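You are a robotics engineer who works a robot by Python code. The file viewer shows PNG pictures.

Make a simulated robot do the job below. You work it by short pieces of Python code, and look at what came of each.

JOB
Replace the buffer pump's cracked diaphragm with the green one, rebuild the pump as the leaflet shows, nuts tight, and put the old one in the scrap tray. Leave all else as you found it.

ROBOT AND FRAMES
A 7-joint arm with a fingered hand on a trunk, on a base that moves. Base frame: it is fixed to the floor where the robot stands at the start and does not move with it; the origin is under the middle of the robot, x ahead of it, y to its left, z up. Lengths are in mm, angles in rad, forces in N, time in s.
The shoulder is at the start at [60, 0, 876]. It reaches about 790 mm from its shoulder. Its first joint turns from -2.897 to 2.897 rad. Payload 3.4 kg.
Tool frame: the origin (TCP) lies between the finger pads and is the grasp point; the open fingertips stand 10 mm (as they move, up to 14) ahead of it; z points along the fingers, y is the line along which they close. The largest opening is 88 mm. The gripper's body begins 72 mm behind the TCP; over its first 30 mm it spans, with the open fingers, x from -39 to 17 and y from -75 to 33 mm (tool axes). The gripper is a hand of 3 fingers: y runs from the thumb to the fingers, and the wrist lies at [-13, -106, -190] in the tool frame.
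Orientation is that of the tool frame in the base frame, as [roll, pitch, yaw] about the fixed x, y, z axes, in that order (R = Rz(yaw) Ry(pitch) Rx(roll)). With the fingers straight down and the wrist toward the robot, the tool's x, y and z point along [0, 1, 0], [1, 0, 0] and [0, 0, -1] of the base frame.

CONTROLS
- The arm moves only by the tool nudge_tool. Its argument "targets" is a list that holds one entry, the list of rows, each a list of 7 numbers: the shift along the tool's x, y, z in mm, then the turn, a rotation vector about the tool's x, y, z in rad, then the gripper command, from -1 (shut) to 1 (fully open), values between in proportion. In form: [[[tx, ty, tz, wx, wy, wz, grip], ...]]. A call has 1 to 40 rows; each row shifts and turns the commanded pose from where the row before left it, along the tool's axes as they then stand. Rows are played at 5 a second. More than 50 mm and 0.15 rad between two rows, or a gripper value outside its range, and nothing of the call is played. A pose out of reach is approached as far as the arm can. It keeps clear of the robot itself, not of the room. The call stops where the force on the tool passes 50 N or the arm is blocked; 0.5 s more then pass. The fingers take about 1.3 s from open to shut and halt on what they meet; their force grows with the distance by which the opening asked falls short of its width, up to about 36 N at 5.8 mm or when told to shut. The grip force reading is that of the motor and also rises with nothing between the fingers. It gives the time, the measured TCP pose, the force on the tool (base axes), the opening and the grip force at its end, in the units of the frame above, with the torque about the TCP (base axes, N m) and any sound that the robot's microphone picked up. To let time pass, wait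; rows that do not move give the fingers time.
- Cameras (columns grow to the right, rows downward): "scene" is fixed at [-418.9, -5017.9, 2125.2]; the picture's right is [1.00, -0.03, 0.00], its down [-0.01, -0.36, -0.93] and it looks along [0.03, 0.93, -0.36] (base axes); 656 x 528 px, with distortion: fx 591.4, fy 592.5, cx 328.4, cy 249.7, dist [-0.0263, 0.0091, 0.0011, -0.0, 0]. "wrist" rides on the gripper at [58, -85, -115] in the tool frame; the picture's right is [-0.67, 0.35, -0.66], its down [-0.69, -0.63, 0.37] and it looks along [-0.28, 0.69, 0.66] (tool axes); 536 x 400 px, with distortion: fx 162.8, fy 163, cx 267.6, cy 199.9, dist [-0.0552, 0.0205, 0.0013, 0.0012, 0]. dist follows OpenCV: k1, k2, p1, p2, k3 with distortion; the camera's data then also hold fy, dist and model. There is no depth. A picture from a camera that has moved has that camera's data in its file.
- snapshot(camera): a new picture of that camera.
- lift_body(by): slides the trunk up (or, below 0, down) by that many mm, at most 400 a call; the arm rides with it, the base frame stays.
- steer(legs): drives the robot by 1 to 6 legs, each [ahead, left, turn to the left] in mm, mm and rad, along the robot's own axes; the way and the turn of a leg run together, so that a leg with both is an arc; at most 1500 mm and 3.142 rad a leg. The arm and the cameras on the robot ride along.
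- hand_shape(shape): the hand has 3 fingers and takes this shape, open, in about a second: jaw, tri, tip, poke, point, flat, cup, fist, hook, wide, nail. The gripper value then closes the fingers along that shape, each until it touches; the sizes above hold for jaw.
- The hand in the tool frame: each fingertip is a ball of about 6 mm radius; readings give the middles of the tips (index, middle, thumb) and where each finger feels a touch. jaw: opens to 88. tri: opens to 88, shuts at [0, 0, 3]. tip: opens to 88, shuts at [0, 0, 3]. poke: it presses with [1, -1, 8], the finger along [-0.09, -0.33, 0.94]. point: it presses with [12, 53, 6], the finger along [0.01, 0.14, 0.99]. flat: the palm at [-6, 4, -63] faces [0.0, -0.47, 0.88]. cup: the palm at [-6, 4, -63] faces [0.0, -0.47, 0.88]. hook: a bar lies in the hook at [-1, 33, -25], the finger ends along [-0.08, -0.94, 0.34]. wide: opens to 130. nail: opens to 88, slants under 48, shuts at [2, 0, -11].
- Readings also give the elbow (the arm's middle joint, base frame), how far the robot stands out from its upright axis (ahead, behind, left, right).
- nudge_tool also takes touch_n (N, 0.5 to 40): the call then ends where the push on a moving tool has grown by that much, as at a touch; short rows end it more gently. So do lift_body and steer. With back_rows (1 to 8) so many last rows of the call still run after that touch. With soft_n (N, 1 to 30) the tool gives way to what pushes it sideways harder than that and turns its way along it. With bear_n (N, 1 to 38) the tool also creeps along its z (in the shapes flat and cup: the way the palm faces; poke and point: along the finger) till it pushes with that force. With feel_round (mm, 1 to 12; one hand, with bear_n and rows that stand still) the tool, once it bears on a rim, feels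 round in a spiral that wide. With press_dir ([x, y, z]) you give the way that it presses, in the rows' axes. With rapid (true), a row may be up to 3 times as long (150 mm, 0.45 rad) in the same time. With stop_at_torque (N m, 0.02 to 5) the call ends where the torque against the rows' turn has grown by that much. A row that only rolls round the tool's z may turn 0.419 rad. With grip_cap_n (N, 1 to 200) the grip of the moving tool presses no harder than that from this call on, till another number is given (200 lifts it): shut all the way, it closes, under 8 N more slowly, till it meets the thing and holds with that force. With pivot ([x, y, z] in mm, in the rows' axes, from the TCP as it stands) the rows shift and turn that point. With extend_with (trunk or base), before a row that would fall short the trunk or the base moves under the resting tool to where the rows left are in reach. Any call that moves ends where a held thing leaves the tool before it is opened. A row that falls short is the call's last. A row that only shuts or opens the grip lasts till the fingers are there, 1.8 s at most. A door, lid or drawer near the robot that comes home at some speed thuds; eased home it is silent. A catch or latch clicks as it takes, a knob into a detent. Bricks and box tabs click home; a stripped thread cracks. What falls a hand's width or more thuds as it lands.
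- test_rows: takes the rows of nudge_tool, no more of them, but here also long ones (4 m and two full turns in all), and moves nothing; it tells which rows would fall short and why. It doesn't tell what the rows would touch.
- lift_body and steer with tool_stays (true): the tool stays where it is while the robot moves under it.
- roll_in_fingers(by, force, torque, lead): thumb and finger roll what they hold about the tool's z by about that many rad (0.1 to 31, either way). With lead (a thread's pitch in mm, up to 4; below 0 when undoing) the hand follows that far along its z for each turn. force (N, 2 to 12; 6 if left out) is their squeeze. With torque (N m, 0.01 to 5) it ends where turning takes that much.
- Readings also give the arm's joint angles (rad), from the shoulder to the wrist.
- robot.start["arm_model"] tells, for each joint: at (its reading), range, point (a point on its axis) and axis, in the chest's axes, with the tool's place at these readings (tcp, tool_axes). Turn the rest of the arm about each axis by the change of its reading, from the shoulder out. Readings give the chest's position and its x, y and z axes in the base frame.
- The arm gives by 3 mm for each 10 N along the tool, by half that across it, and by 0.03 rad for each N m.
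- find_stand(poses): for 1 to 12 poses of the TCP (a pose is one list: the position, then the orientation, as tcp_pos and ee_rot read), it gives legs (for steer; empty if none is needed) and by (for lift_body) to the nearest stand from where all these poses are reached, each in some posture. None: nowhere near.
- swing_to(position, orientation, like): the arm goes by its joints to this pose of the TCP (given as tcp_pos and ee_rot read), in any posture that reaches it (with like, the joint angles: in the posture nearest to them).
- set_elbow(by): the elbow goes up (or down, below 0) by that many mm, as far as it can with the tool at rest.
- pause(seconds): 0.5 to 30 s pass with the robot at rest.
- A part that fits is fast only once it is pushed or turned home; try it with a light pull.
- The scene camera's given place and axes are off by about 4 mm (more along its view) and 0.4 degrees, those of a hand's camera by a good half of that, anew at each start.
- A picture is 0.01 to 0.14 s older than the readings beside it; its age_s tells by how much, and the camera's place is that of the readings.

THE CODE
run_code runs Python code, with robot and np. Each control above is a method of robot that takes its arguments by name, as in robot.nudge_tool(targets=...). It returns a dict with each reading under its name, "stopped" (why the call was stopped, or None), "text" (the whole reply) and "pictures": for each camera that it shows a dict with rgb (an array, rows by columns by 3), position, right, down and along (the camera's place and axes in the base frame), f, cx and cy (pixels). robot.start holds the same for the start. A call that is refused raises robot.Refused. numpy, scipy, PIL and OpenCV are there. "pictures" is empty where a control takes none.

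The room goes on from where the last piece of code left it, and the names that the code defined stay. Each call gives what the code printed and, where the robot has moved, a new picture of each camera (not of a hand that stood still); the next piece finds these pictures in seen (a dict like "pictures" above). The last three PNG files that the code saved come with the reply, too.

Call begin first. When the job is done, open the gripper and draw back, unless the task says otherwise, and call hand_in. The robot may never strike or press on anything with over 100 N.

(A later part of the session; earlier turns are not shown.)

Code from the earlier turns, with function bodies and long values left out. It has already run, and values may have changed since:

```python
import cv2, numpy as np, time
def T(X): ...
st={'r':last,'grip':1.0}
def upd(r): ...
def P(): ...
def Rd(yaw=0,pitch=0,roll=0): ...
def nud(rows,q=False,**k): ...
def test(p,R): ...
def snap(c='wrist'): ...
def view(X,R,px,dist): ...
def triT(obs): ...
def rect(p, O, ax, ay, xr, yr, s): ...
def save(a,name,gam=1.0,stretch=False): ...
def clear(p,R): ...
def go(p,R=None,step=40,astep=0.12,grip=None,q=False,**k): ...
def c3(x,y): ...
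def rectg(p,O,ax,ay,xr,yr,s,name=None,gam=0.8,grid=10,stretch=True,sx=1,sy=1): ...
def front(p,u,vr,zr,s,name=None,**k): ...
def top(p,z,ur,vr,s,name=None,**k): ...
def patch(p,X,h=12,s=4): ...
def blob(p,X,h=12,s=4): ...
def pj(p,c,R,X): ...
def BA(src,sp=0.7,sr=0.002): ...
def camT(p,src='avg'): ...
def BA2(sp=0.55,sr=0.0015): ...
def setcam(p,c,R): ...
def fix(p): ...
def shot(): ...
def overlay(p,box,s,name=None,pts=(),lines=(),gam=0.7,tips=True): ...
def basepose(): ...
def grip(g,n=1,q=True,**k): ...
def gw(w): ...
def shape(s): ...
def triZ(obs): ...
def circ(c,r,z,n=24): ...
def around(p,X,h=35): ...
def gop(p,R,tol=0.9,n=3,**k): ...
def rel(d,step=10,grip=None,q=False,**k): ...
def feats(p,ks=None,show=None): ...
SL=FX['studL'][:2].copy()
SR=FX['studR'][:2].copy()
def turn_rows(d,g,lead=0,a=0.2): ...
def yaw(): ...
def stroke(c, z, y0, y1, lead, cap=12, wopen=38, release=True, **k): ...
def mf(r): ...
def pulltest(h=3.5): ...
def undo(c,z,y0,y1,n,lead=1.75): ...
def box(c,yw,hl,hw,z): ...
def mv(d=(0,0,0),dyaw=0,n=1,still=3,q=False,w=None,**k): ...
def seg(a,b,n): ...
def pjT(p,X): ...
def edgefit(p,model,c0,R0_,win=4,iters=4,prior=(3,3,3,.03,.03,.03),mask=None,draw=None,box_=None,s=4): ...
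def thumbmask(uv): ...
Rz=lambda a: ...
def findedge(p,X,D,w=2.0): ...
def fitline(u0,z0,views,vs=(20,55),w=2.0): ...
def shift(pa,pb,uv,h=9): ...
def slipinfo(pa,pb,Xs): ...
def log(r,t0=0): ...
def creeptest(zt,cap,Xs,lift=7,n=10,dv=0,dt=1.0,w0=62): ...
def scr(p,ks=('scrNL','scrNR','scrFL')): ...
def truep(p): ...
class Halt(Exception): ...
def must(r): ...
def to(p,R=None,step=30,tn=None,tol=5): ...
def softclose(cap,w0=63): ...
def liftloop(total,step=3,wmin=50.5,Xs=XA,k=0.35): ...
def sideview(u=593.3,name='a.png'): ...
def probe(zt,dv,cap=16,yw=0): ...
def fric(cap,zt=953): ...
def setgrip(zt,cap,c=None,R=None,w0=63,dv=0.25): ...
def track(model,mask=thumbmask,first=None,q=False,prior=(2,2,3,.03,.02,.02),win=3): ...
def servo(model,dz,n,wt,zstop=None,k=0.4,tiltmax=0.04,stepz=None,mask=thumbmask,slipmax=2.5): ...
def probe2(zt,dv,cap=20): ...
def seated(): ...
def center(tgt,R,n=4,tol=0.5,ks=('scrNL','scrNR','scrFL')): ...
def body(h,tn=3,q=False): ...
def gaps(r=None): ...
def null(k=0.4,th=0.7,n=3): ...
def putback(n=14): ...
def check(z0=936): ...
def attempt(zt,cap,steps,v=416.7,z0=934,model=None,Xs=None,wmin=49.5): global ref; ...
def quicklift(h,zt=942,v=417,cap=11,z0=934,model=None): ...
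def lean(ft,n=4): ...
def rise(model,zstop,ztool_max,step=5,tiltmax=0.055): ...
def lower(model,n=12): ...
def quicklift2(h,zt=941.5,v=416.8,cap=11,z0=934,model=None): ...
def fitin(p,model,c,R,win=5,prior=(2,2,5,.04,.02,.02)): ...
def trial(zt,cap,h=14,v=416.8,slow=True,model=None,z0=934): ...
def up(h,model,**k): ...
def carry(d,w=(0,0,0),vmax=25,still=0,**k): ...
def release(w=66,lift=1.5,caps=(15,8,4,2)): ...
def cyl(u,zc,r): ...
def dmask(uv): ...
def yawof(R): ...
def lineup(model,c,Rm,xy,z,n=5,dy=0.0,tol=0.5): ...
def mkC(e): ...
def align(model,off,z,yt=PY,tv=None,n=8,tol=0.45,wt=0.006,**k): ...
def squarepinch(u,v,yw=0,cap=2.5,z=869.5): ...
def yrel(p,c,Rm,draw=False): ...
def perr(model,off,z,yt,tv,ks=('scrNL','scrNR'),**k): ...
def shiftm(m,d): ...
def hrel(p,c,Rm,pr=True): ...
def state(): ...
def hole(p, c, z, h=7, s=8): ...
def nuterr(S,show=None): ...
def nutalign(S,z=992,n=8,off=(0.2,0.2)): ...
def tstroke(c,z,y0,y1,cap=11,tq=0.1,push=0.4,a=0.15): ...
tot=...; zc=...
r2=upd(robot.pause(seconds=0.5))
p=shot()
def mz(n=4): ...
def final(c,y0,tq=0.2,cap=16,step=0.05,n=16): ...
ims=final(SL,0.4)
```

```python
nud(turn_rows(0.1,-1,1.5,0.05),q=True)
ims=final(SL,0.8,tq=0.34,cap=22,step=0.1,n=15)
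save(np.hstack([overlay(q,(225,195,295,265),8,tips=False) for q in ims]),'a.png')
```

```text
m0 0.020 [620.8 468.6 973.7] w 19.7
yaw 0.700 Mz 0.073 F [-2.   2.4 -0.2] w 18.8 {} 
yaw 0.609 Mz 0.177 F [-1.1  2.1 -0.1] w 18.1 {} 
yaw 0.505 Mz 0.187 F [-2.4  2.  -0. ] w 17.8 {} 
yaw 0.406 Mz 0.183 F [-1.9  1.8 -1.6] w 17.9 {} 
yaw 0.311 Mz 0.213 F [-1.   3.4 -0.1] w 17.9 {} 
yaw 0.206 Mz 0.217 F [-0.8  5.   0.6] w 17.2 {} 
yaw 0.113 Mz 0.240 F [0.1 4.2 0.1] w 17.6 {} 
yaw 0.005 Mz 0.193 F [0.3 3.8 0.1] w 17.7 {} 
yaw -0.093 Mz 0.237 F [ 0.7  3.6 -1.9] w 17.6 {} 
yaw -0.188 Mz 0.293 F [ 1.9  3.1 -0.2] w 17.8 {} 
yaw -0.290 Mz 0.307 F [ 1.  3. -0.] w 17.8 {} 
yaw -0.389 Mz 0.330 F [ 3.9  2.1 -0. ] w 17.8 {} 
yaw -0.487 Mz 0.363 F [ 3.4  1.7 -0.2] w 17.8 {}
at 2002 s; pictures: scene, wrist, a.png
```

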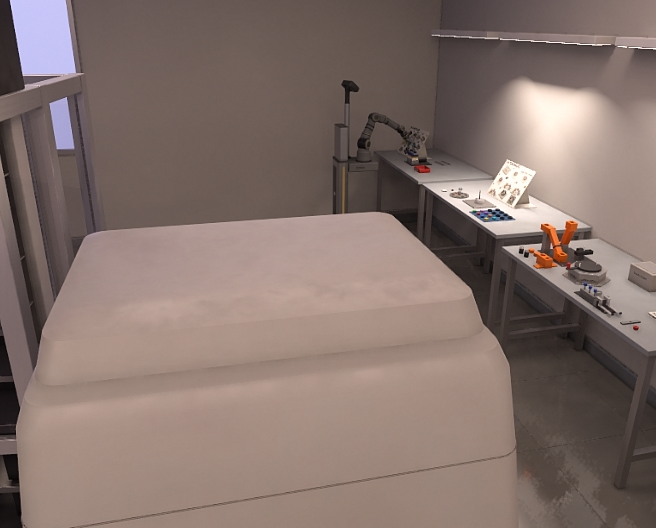

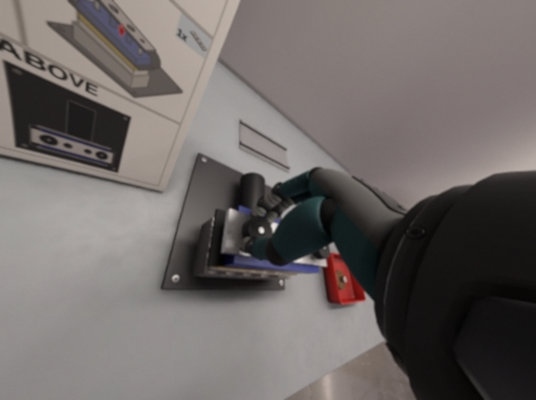

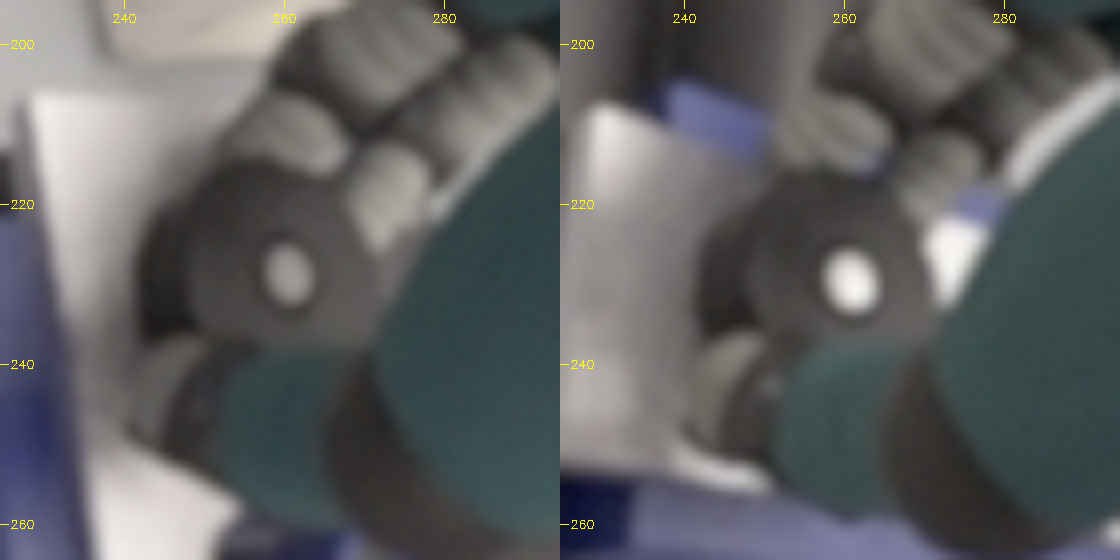

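```python
nud(turn_rows(0.15,-1,1.5,0.05),q=True)
must(grip(gw(40),3))
to([SL[0],SL[1],1005],Rd(0))
to([SR[0],SR[1],1005],Rd(0))
to([SR[0],SR[1],985],Rd(0),tn=4)
gop([SR[0],SR[1],974],Rd(0),touch_n=3)
ims=final(SR,0.8,tq=0.34,cap=22,step=0.1,n=17)
save(np.hstack([overlay(q,(225,195,295,265),8,tips=False) for q in ims]),'a.png')
```

```text
at [ 622.6  468.7 1004.9] yaw -0.002 w 39.9 0.0 F [ 0.6 -0.7 -0.3]
at [ 621.1  364.1 1002.6] yaw 0.005 w 39.9 0.0 F [ 0.8 -0.6  0. ]
at [621.4 365.1 984.2] yaw -0.003 w 39.9 0.0 F [0.  0.1 0.2]
stop None t 2010.2 P [622.3 365.  974. ] yaw -0.003 zax [-0.002  0.    -1.   ] F [0.4 0.3 0.5] M [ 0.02 -0.    0.02] w 39.9 ff 0.0 {}
m0 0.013 [620.5 364.9 974.1] w 21.2
yaw 0.705 Mz 0.007 F [-0.9  2.  -0. ] w 19.1 {} 
yaw 0.607 Mz 0.063 F [-0.4  2.8 -0.1] w 19.0 {} 
yaw 0.509 Mz 0.093 F [-1.6  4.1 -0.2] w 19.0 {} 
yaw 0.407 Mz 0.080 F [-0.7  4.7  0.2] w 19.0 {} 
yaw 0.310 Mz 0.077 F [-1.   4.1 -0.3] w 18.1 {} 
yaw 0.207 Mz 0.117 F [-0.1  3.7 -0.2] w 18.8 {} 
yaw 0.104 Mz 0.103 F [-1.3  4.6  0.3] w 18.4 {} 
yaw 0.006 Mz 0.090 F [1.9 3.7 0.4] w 18.4 {} 
yaw -0.088 Mz 0.173 F [-0.5  4.2 -0.5] w 18.7 {} 
yaw -0.193 Mz 0.177 F [ 1.5  4.6 -0.3] w 18.8 {} 
yaw -0.294 Mz 0.197 F [0.8 4.8 0.9] w 18.7 {} 
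yaw -0.385 Mz 0.180 F [3.7 3.8 0.6] w 18.7 {} 
yaw -0.486 Mz 0.220 F [4.  2.8 0.2] w 18.4 {} 
yaw -0.585 Mz 0.200 F [3.3 1.3 0.2] w 18.4 {} 
yaw -0.685 Mz 0.247 F [3.8 1.4 0. ] w 19.3 {} 
yaw -0.788 Mz 0.210 F [ 8.4  3.7 -0.1] w 19.3 {} 
yaw -0.887 Mz 0.227 F [8.8 4.7 0.2] w 18.8 {}
at 2060 s; pictures: scene, wrist, a.png
```

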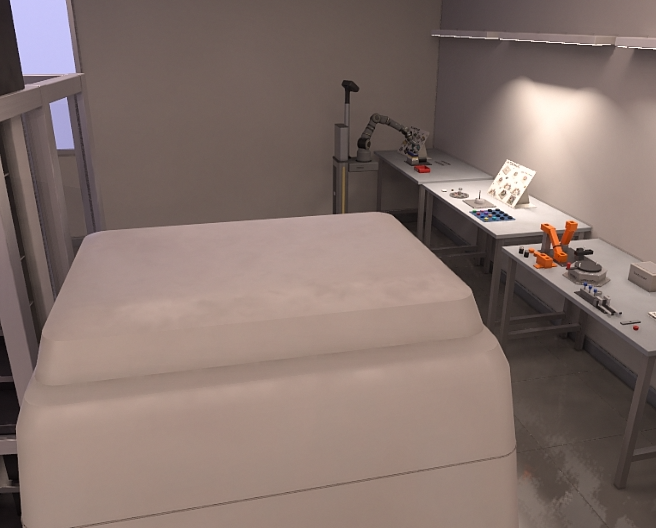

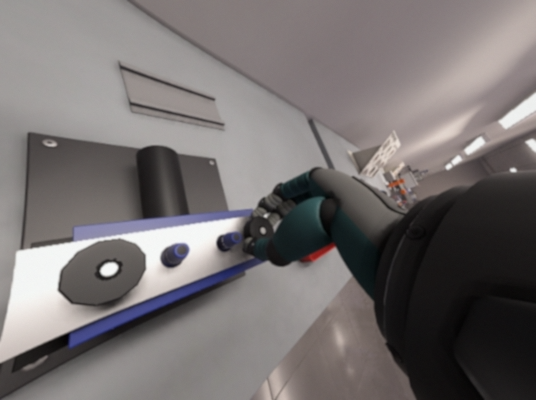

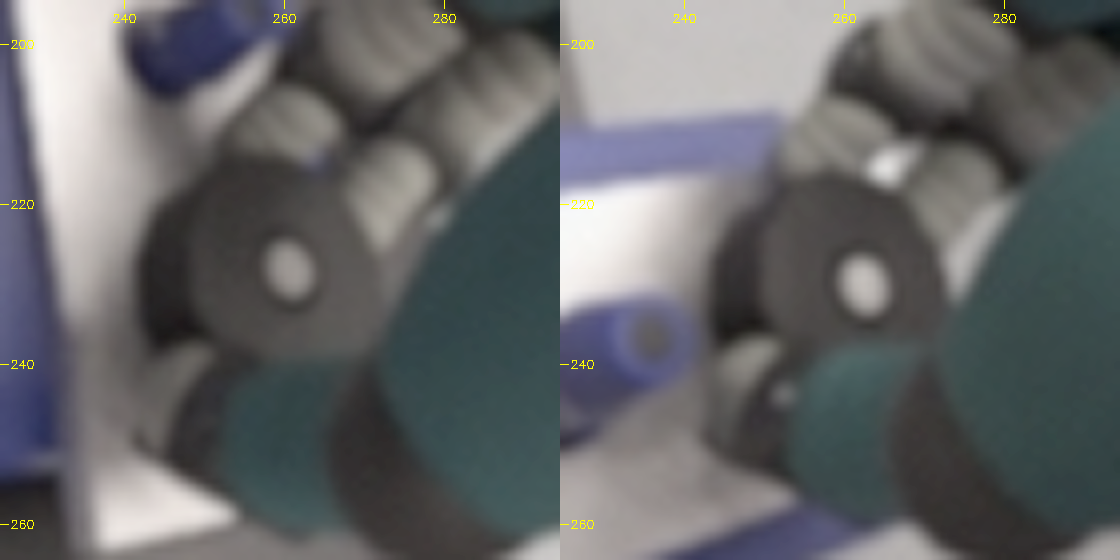

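```python
nud(turn_rows(0.12,-1,1.5,0.05),q=True)
ims=final(SR,0.6,tq=0.33,cap=22,step=0.1,n=11)
```

```text
m0 0.013 [622.  365.5 973.1] w 18.8
yaw 0.508 Mz 0.110 F [-1.7  2.4  0.7] w 17.9 {} 
yaw 0.412 Mz 0.243 F [-2.7  4.1  0.6] w 17.5 {} 
yaw 0.315 Mz 0.237 F [0.6 2.5 1. ] w 17.3 {} 
yaw 0.215 Mz 0.303 F [-1.3  1.7  0.5] w 17.3 {} 
yaw 0.112 Mz 0.187 F [0.9 2.5 0.4] w 17.6 {} 
yaw 0.006 Mz 0.143 F [ 3.1 -0.9  0.3] w 18.0 {} 
yaw -0.092 Mz 0.220 F [2.7 0.  0.1] w 18.3 {} 
yaw -0.191 Mz 0.137 F [-0.8 -4.6  0. ] w 15.6 {} 
yaw -0.291 Mz 0.253 F [-0.3 -4.1  1.1] w 15.9 {} 
yaw -0.385 Mz 0.343 F [-2.2 -3.1  0.6] w 16.0 {}
at 2096 s; pictures: scene, wrist
```

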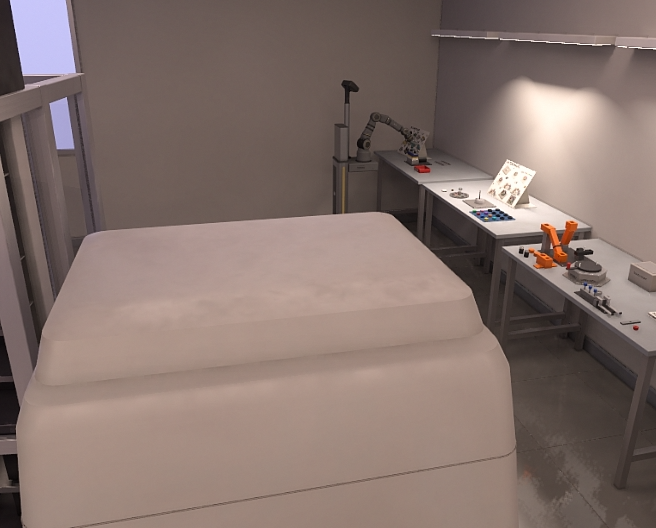

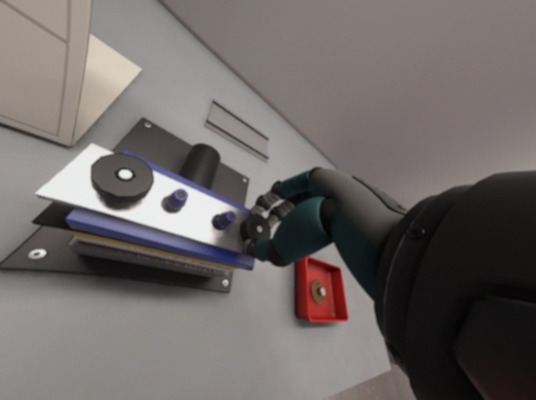

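```python
r=nud(turn_rows(0.18,-1,1.5,0.05),q=True);print([k for k in r.keys()])
must(grip(gw(42),3))
to([SR[0],SR[1],1008],Rd(-0.2))
to([640,390,1015],Rd(-0.3))
pf=shot();top(pf,960,(575,670),(325,510),5.5,'b.png',grid=5)
to([560,400,1010],Rd(-0.3));to([525,360,975],Rd(-0.3,0.3)); to([520,355,946],Rd(-0.3,0.45),tol=14); ps5=shot()
front(ps5,592.8,(325,510),(880,995),5.5,'a.png',grid=5)
front(ps5,621.8,(325,510),(935,995),5.5,'c.png',grid=5)
to([525,360,975],Rd(-0.3,0.3));to([530,380,1020],Rd(-0.3))
```

```text
['stopped', 'text', 't', 'tcp_pos', 'ee_rot', 'wrist_force', 'torque', 'grip_width', 'finger_force', 'shape', 'fingertips', 'touch', 'joint angles', 'elbow', "joints allow a turn about the tool's z of", 'trunk travel left (down, up)', 'robot x, y, heading', 'stands out', 'chest position', 'chest axes', 'stops so far', 'pictures']
at [ 620.2  370.4 1006.5] yaw -0.196 w 41.7 0.0 F [-0.6 -0.3  0.3]
at [ 637.4  388.7 1016. ] yaw -0.300 w 41.7 0.0 F [-0.9 -0.9  1.1]
at [ 563.7  400.  1010.6] yaw -0.300 w 41.7 0.0 F [-1.7 -0.6  0.4]
at [524.1 359.7 974. ] yaw -0.303 w 41.7 0.0 F [-1.2 -0.4  0.1]
at [522.8 357.5 957.1] yaw -0.307 w 41.7 0.0 F [ 0.5 -0.2 -0.1]
at [524.  359.9 975.1] yaw -0.296 w 41.7 0.1 F [-0.  -0.6 -1.1]
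at [ 530.6  379.6 1019.1] yaw -0.294 w 41.7 0.0 F [-0.5  0.5  0.2]
at 2107 s; pictures: scene, wrist, b.png, a.png, c.png
```

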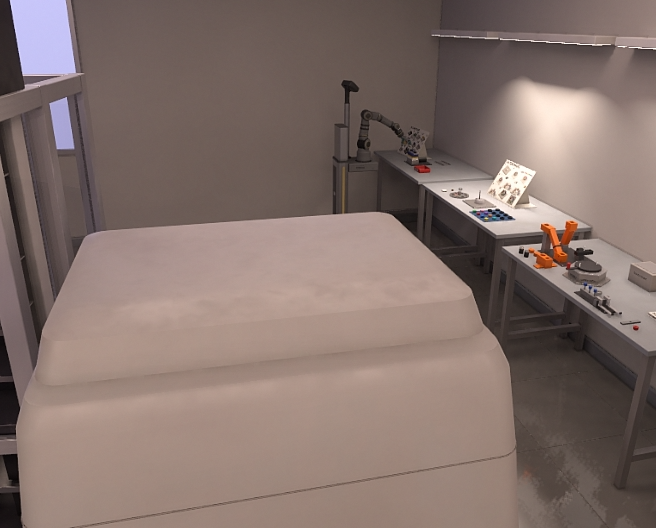

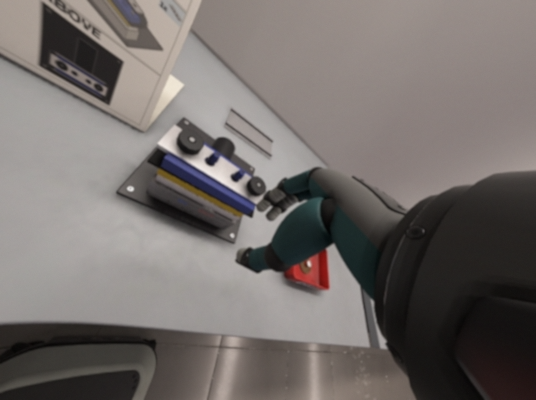

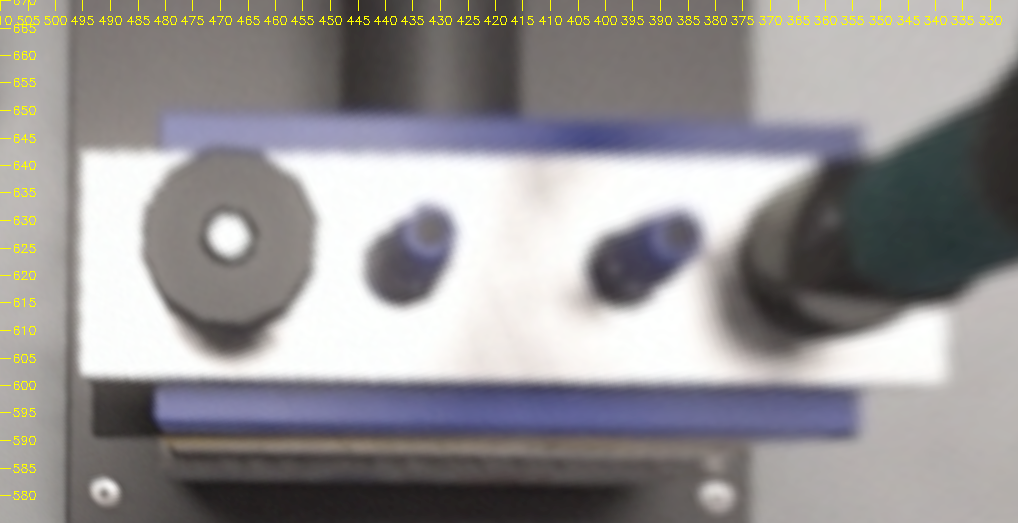

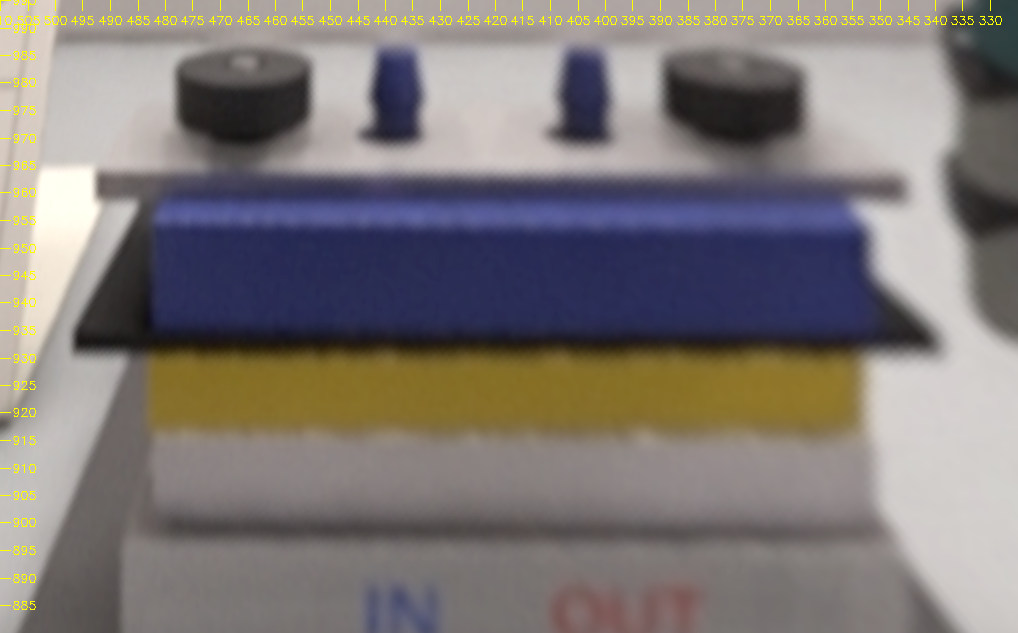

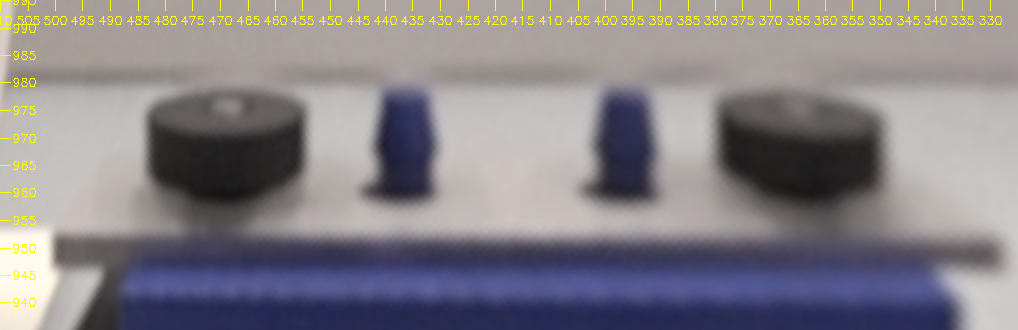

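```python
to([SR[0],SR[1],1010],Rd(0.1))
to([SR[0],SR[1],985],Rd(0.1),tn=4)
gop([SR[0],SR[1],973.5],Rd(0.1),touch_n=3)
m0=mz(4)
must(grip(-1,3,grip_cap_n=8));must(grip(-1,3,grip_cap_n=18))
def step_(d):
    r=nud(turn_rows(d,-1,0,0.05),q=True);extra=[l for l in r['text'].split('\n') if any(w in l.lower() for w in ('sound','hear','crack','click','thud'))]
    m=mz(4)-m0;print('yaw %.3f'%yaw(),'Mz %.3f'%m,'w',st['r']['grip_width'],extra);return m
for i in range(5):
    if step_(0.04)<-0.14: break
for i in range(12):
    if step_(-0.05)>0.27: break
```

```text
at [ 622.4  364.5 1010.7] yaw 0.093 w 41.7 0.1 F [ 0.3 -0.4 -0.1]
at [622.2 366.  984.4] yaw 0.102 w 41.7 0.0 F [-0.5  0.1  0.1]
stop None t 2113.5 P [621.9 363.9 973.6] yaw 0.100 zax [ 0.001  0.001 -1.   ] F [-0.3 -0.1 -0.1] M [0.   0.02 0.04] w 41.7 ff 0.1 {}
yaw 0.134 Mz -0.035 w 19.3 []
yaw 0.176 Mz -0.095 w 18.9 []
yaw 0.210 Mz -0.140 w 18.9 []
yaw 0.251 Mz -0.215 w 18.9 []
yaw 0.207 Mz -0.153 w 18.9 []
yaw 0.153 Mz -0.140 w 19.3 []
yaw 0.111 Mz -0.012 w 19.6 []
yaw 0.064 Mz 0.087 w 20.0 []
yaw 0.019 Mz 0.207 w 19.9 []
yaw -0.029 Mz 0.315 w 18.5 []
at 2146 s; pictures: scene, wrist
```

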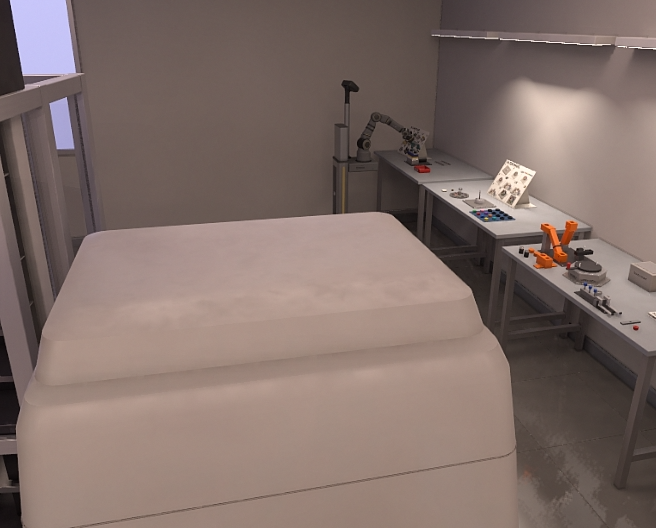

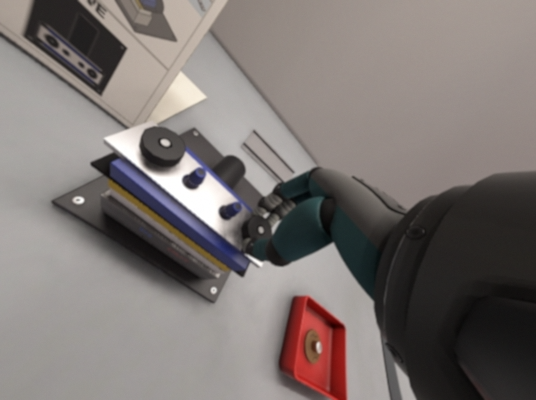

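```python
nud(turn_rows(0.12,-1,0,0.05),q=True)
must(grip(gw(42),3))
to([SR[0],SR[1],1030],Rd(0))
must(grip(1,4,grip_cap_n=200))
to([520,370,1090],Rd(-0.3))
pe=shot();save(cv2.resize(pe['rgb'],None,fx=2,fy=2,interpolation=cv2.INTER_CUBIC),'a.png')
to([480,380,1130],Rd(-0.1))
print(st['r']['text'])
```

```text
at [ 620.5  360.8 1031.8] yaw -0.002 w 42.3 0.0 F [0.  1.  0.6]
at [ 517.9  373.4 1089.6] yaw -0.302 w 81.4 0.1 F [-0.2 -0.2 -0.1]
at [ 483.1  378.4 1129.4] yaw -0.098 w 81.4 0.1 F [-0.4 -0.7  0.1]
t: 2159.8
tcp_pos: [393.6, 470.8, 1129.4]
ee_rot: [-3.137, -0.006, 1.683]
wrist_force: [-0.2, -0.8, 0.1]
torque: [0.0, 0.01, 0.02]
grip_width: 81.4
finger_force: 0.1
shape: tri
fingertips: [[7.2, 50.0, 1.5], [-7.3, 48.8, 4.0], [0.1, -49.7, 1.3]]
joint angles: [-0.621, -0.422, -0.515, 2.04, -0.408, 0.86, 0.354]
elbow: [-3.1, 335.9, 1319.0]
joints allow a turn about the tool's z of: [2.269, -2.443]
trunk travel left (down, up): [-541.0, 49.0]
robot x, y, heading: [-20.4, 394.1, 0.217]
stands out: [483.0, 261.0, 276.0, 274.0]
chest position: [-20.3, 393.9, 1068.1]
chest axes: [[0.9769, 0.2135, 0.0006], [-0.2135, 0.9769, -0.0004], [-0.0007, 0.0003, 1.0]]
stops so far: 1, the hardest at 72 N
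at 2160 s; pictures: scene, wrist, a.png
```

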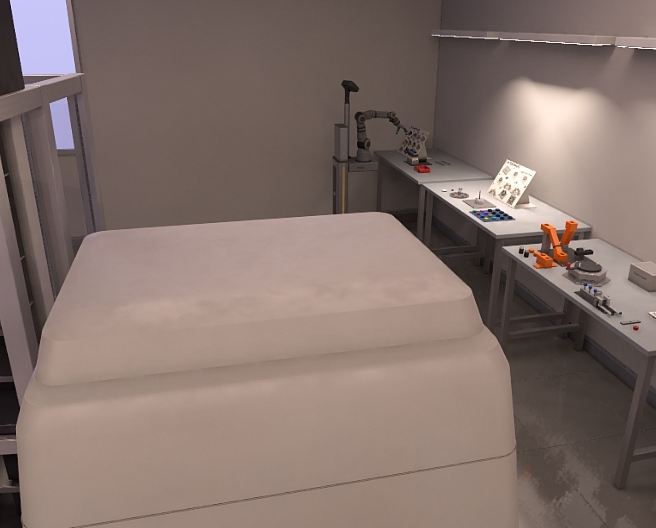

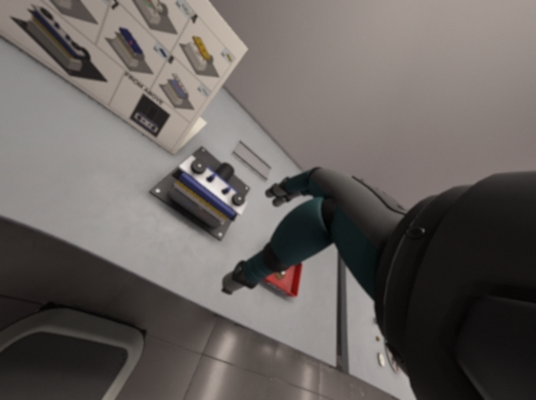

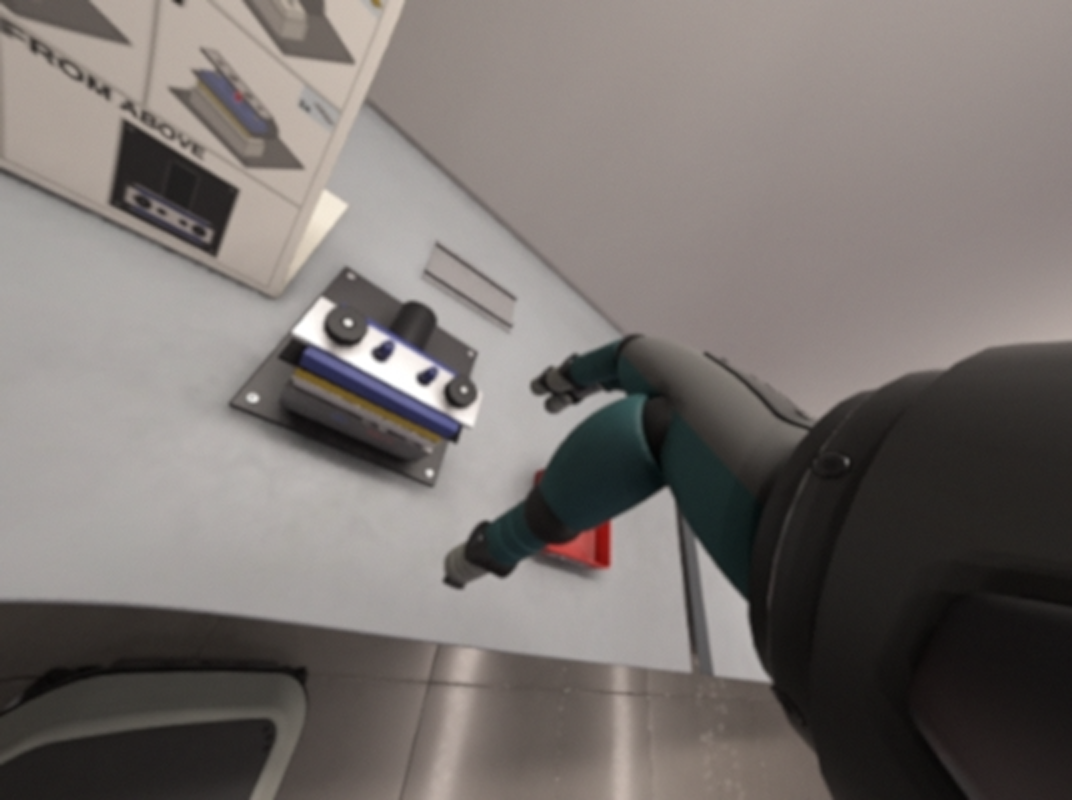

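Request:
hand_in()

```text
Handed in.
```

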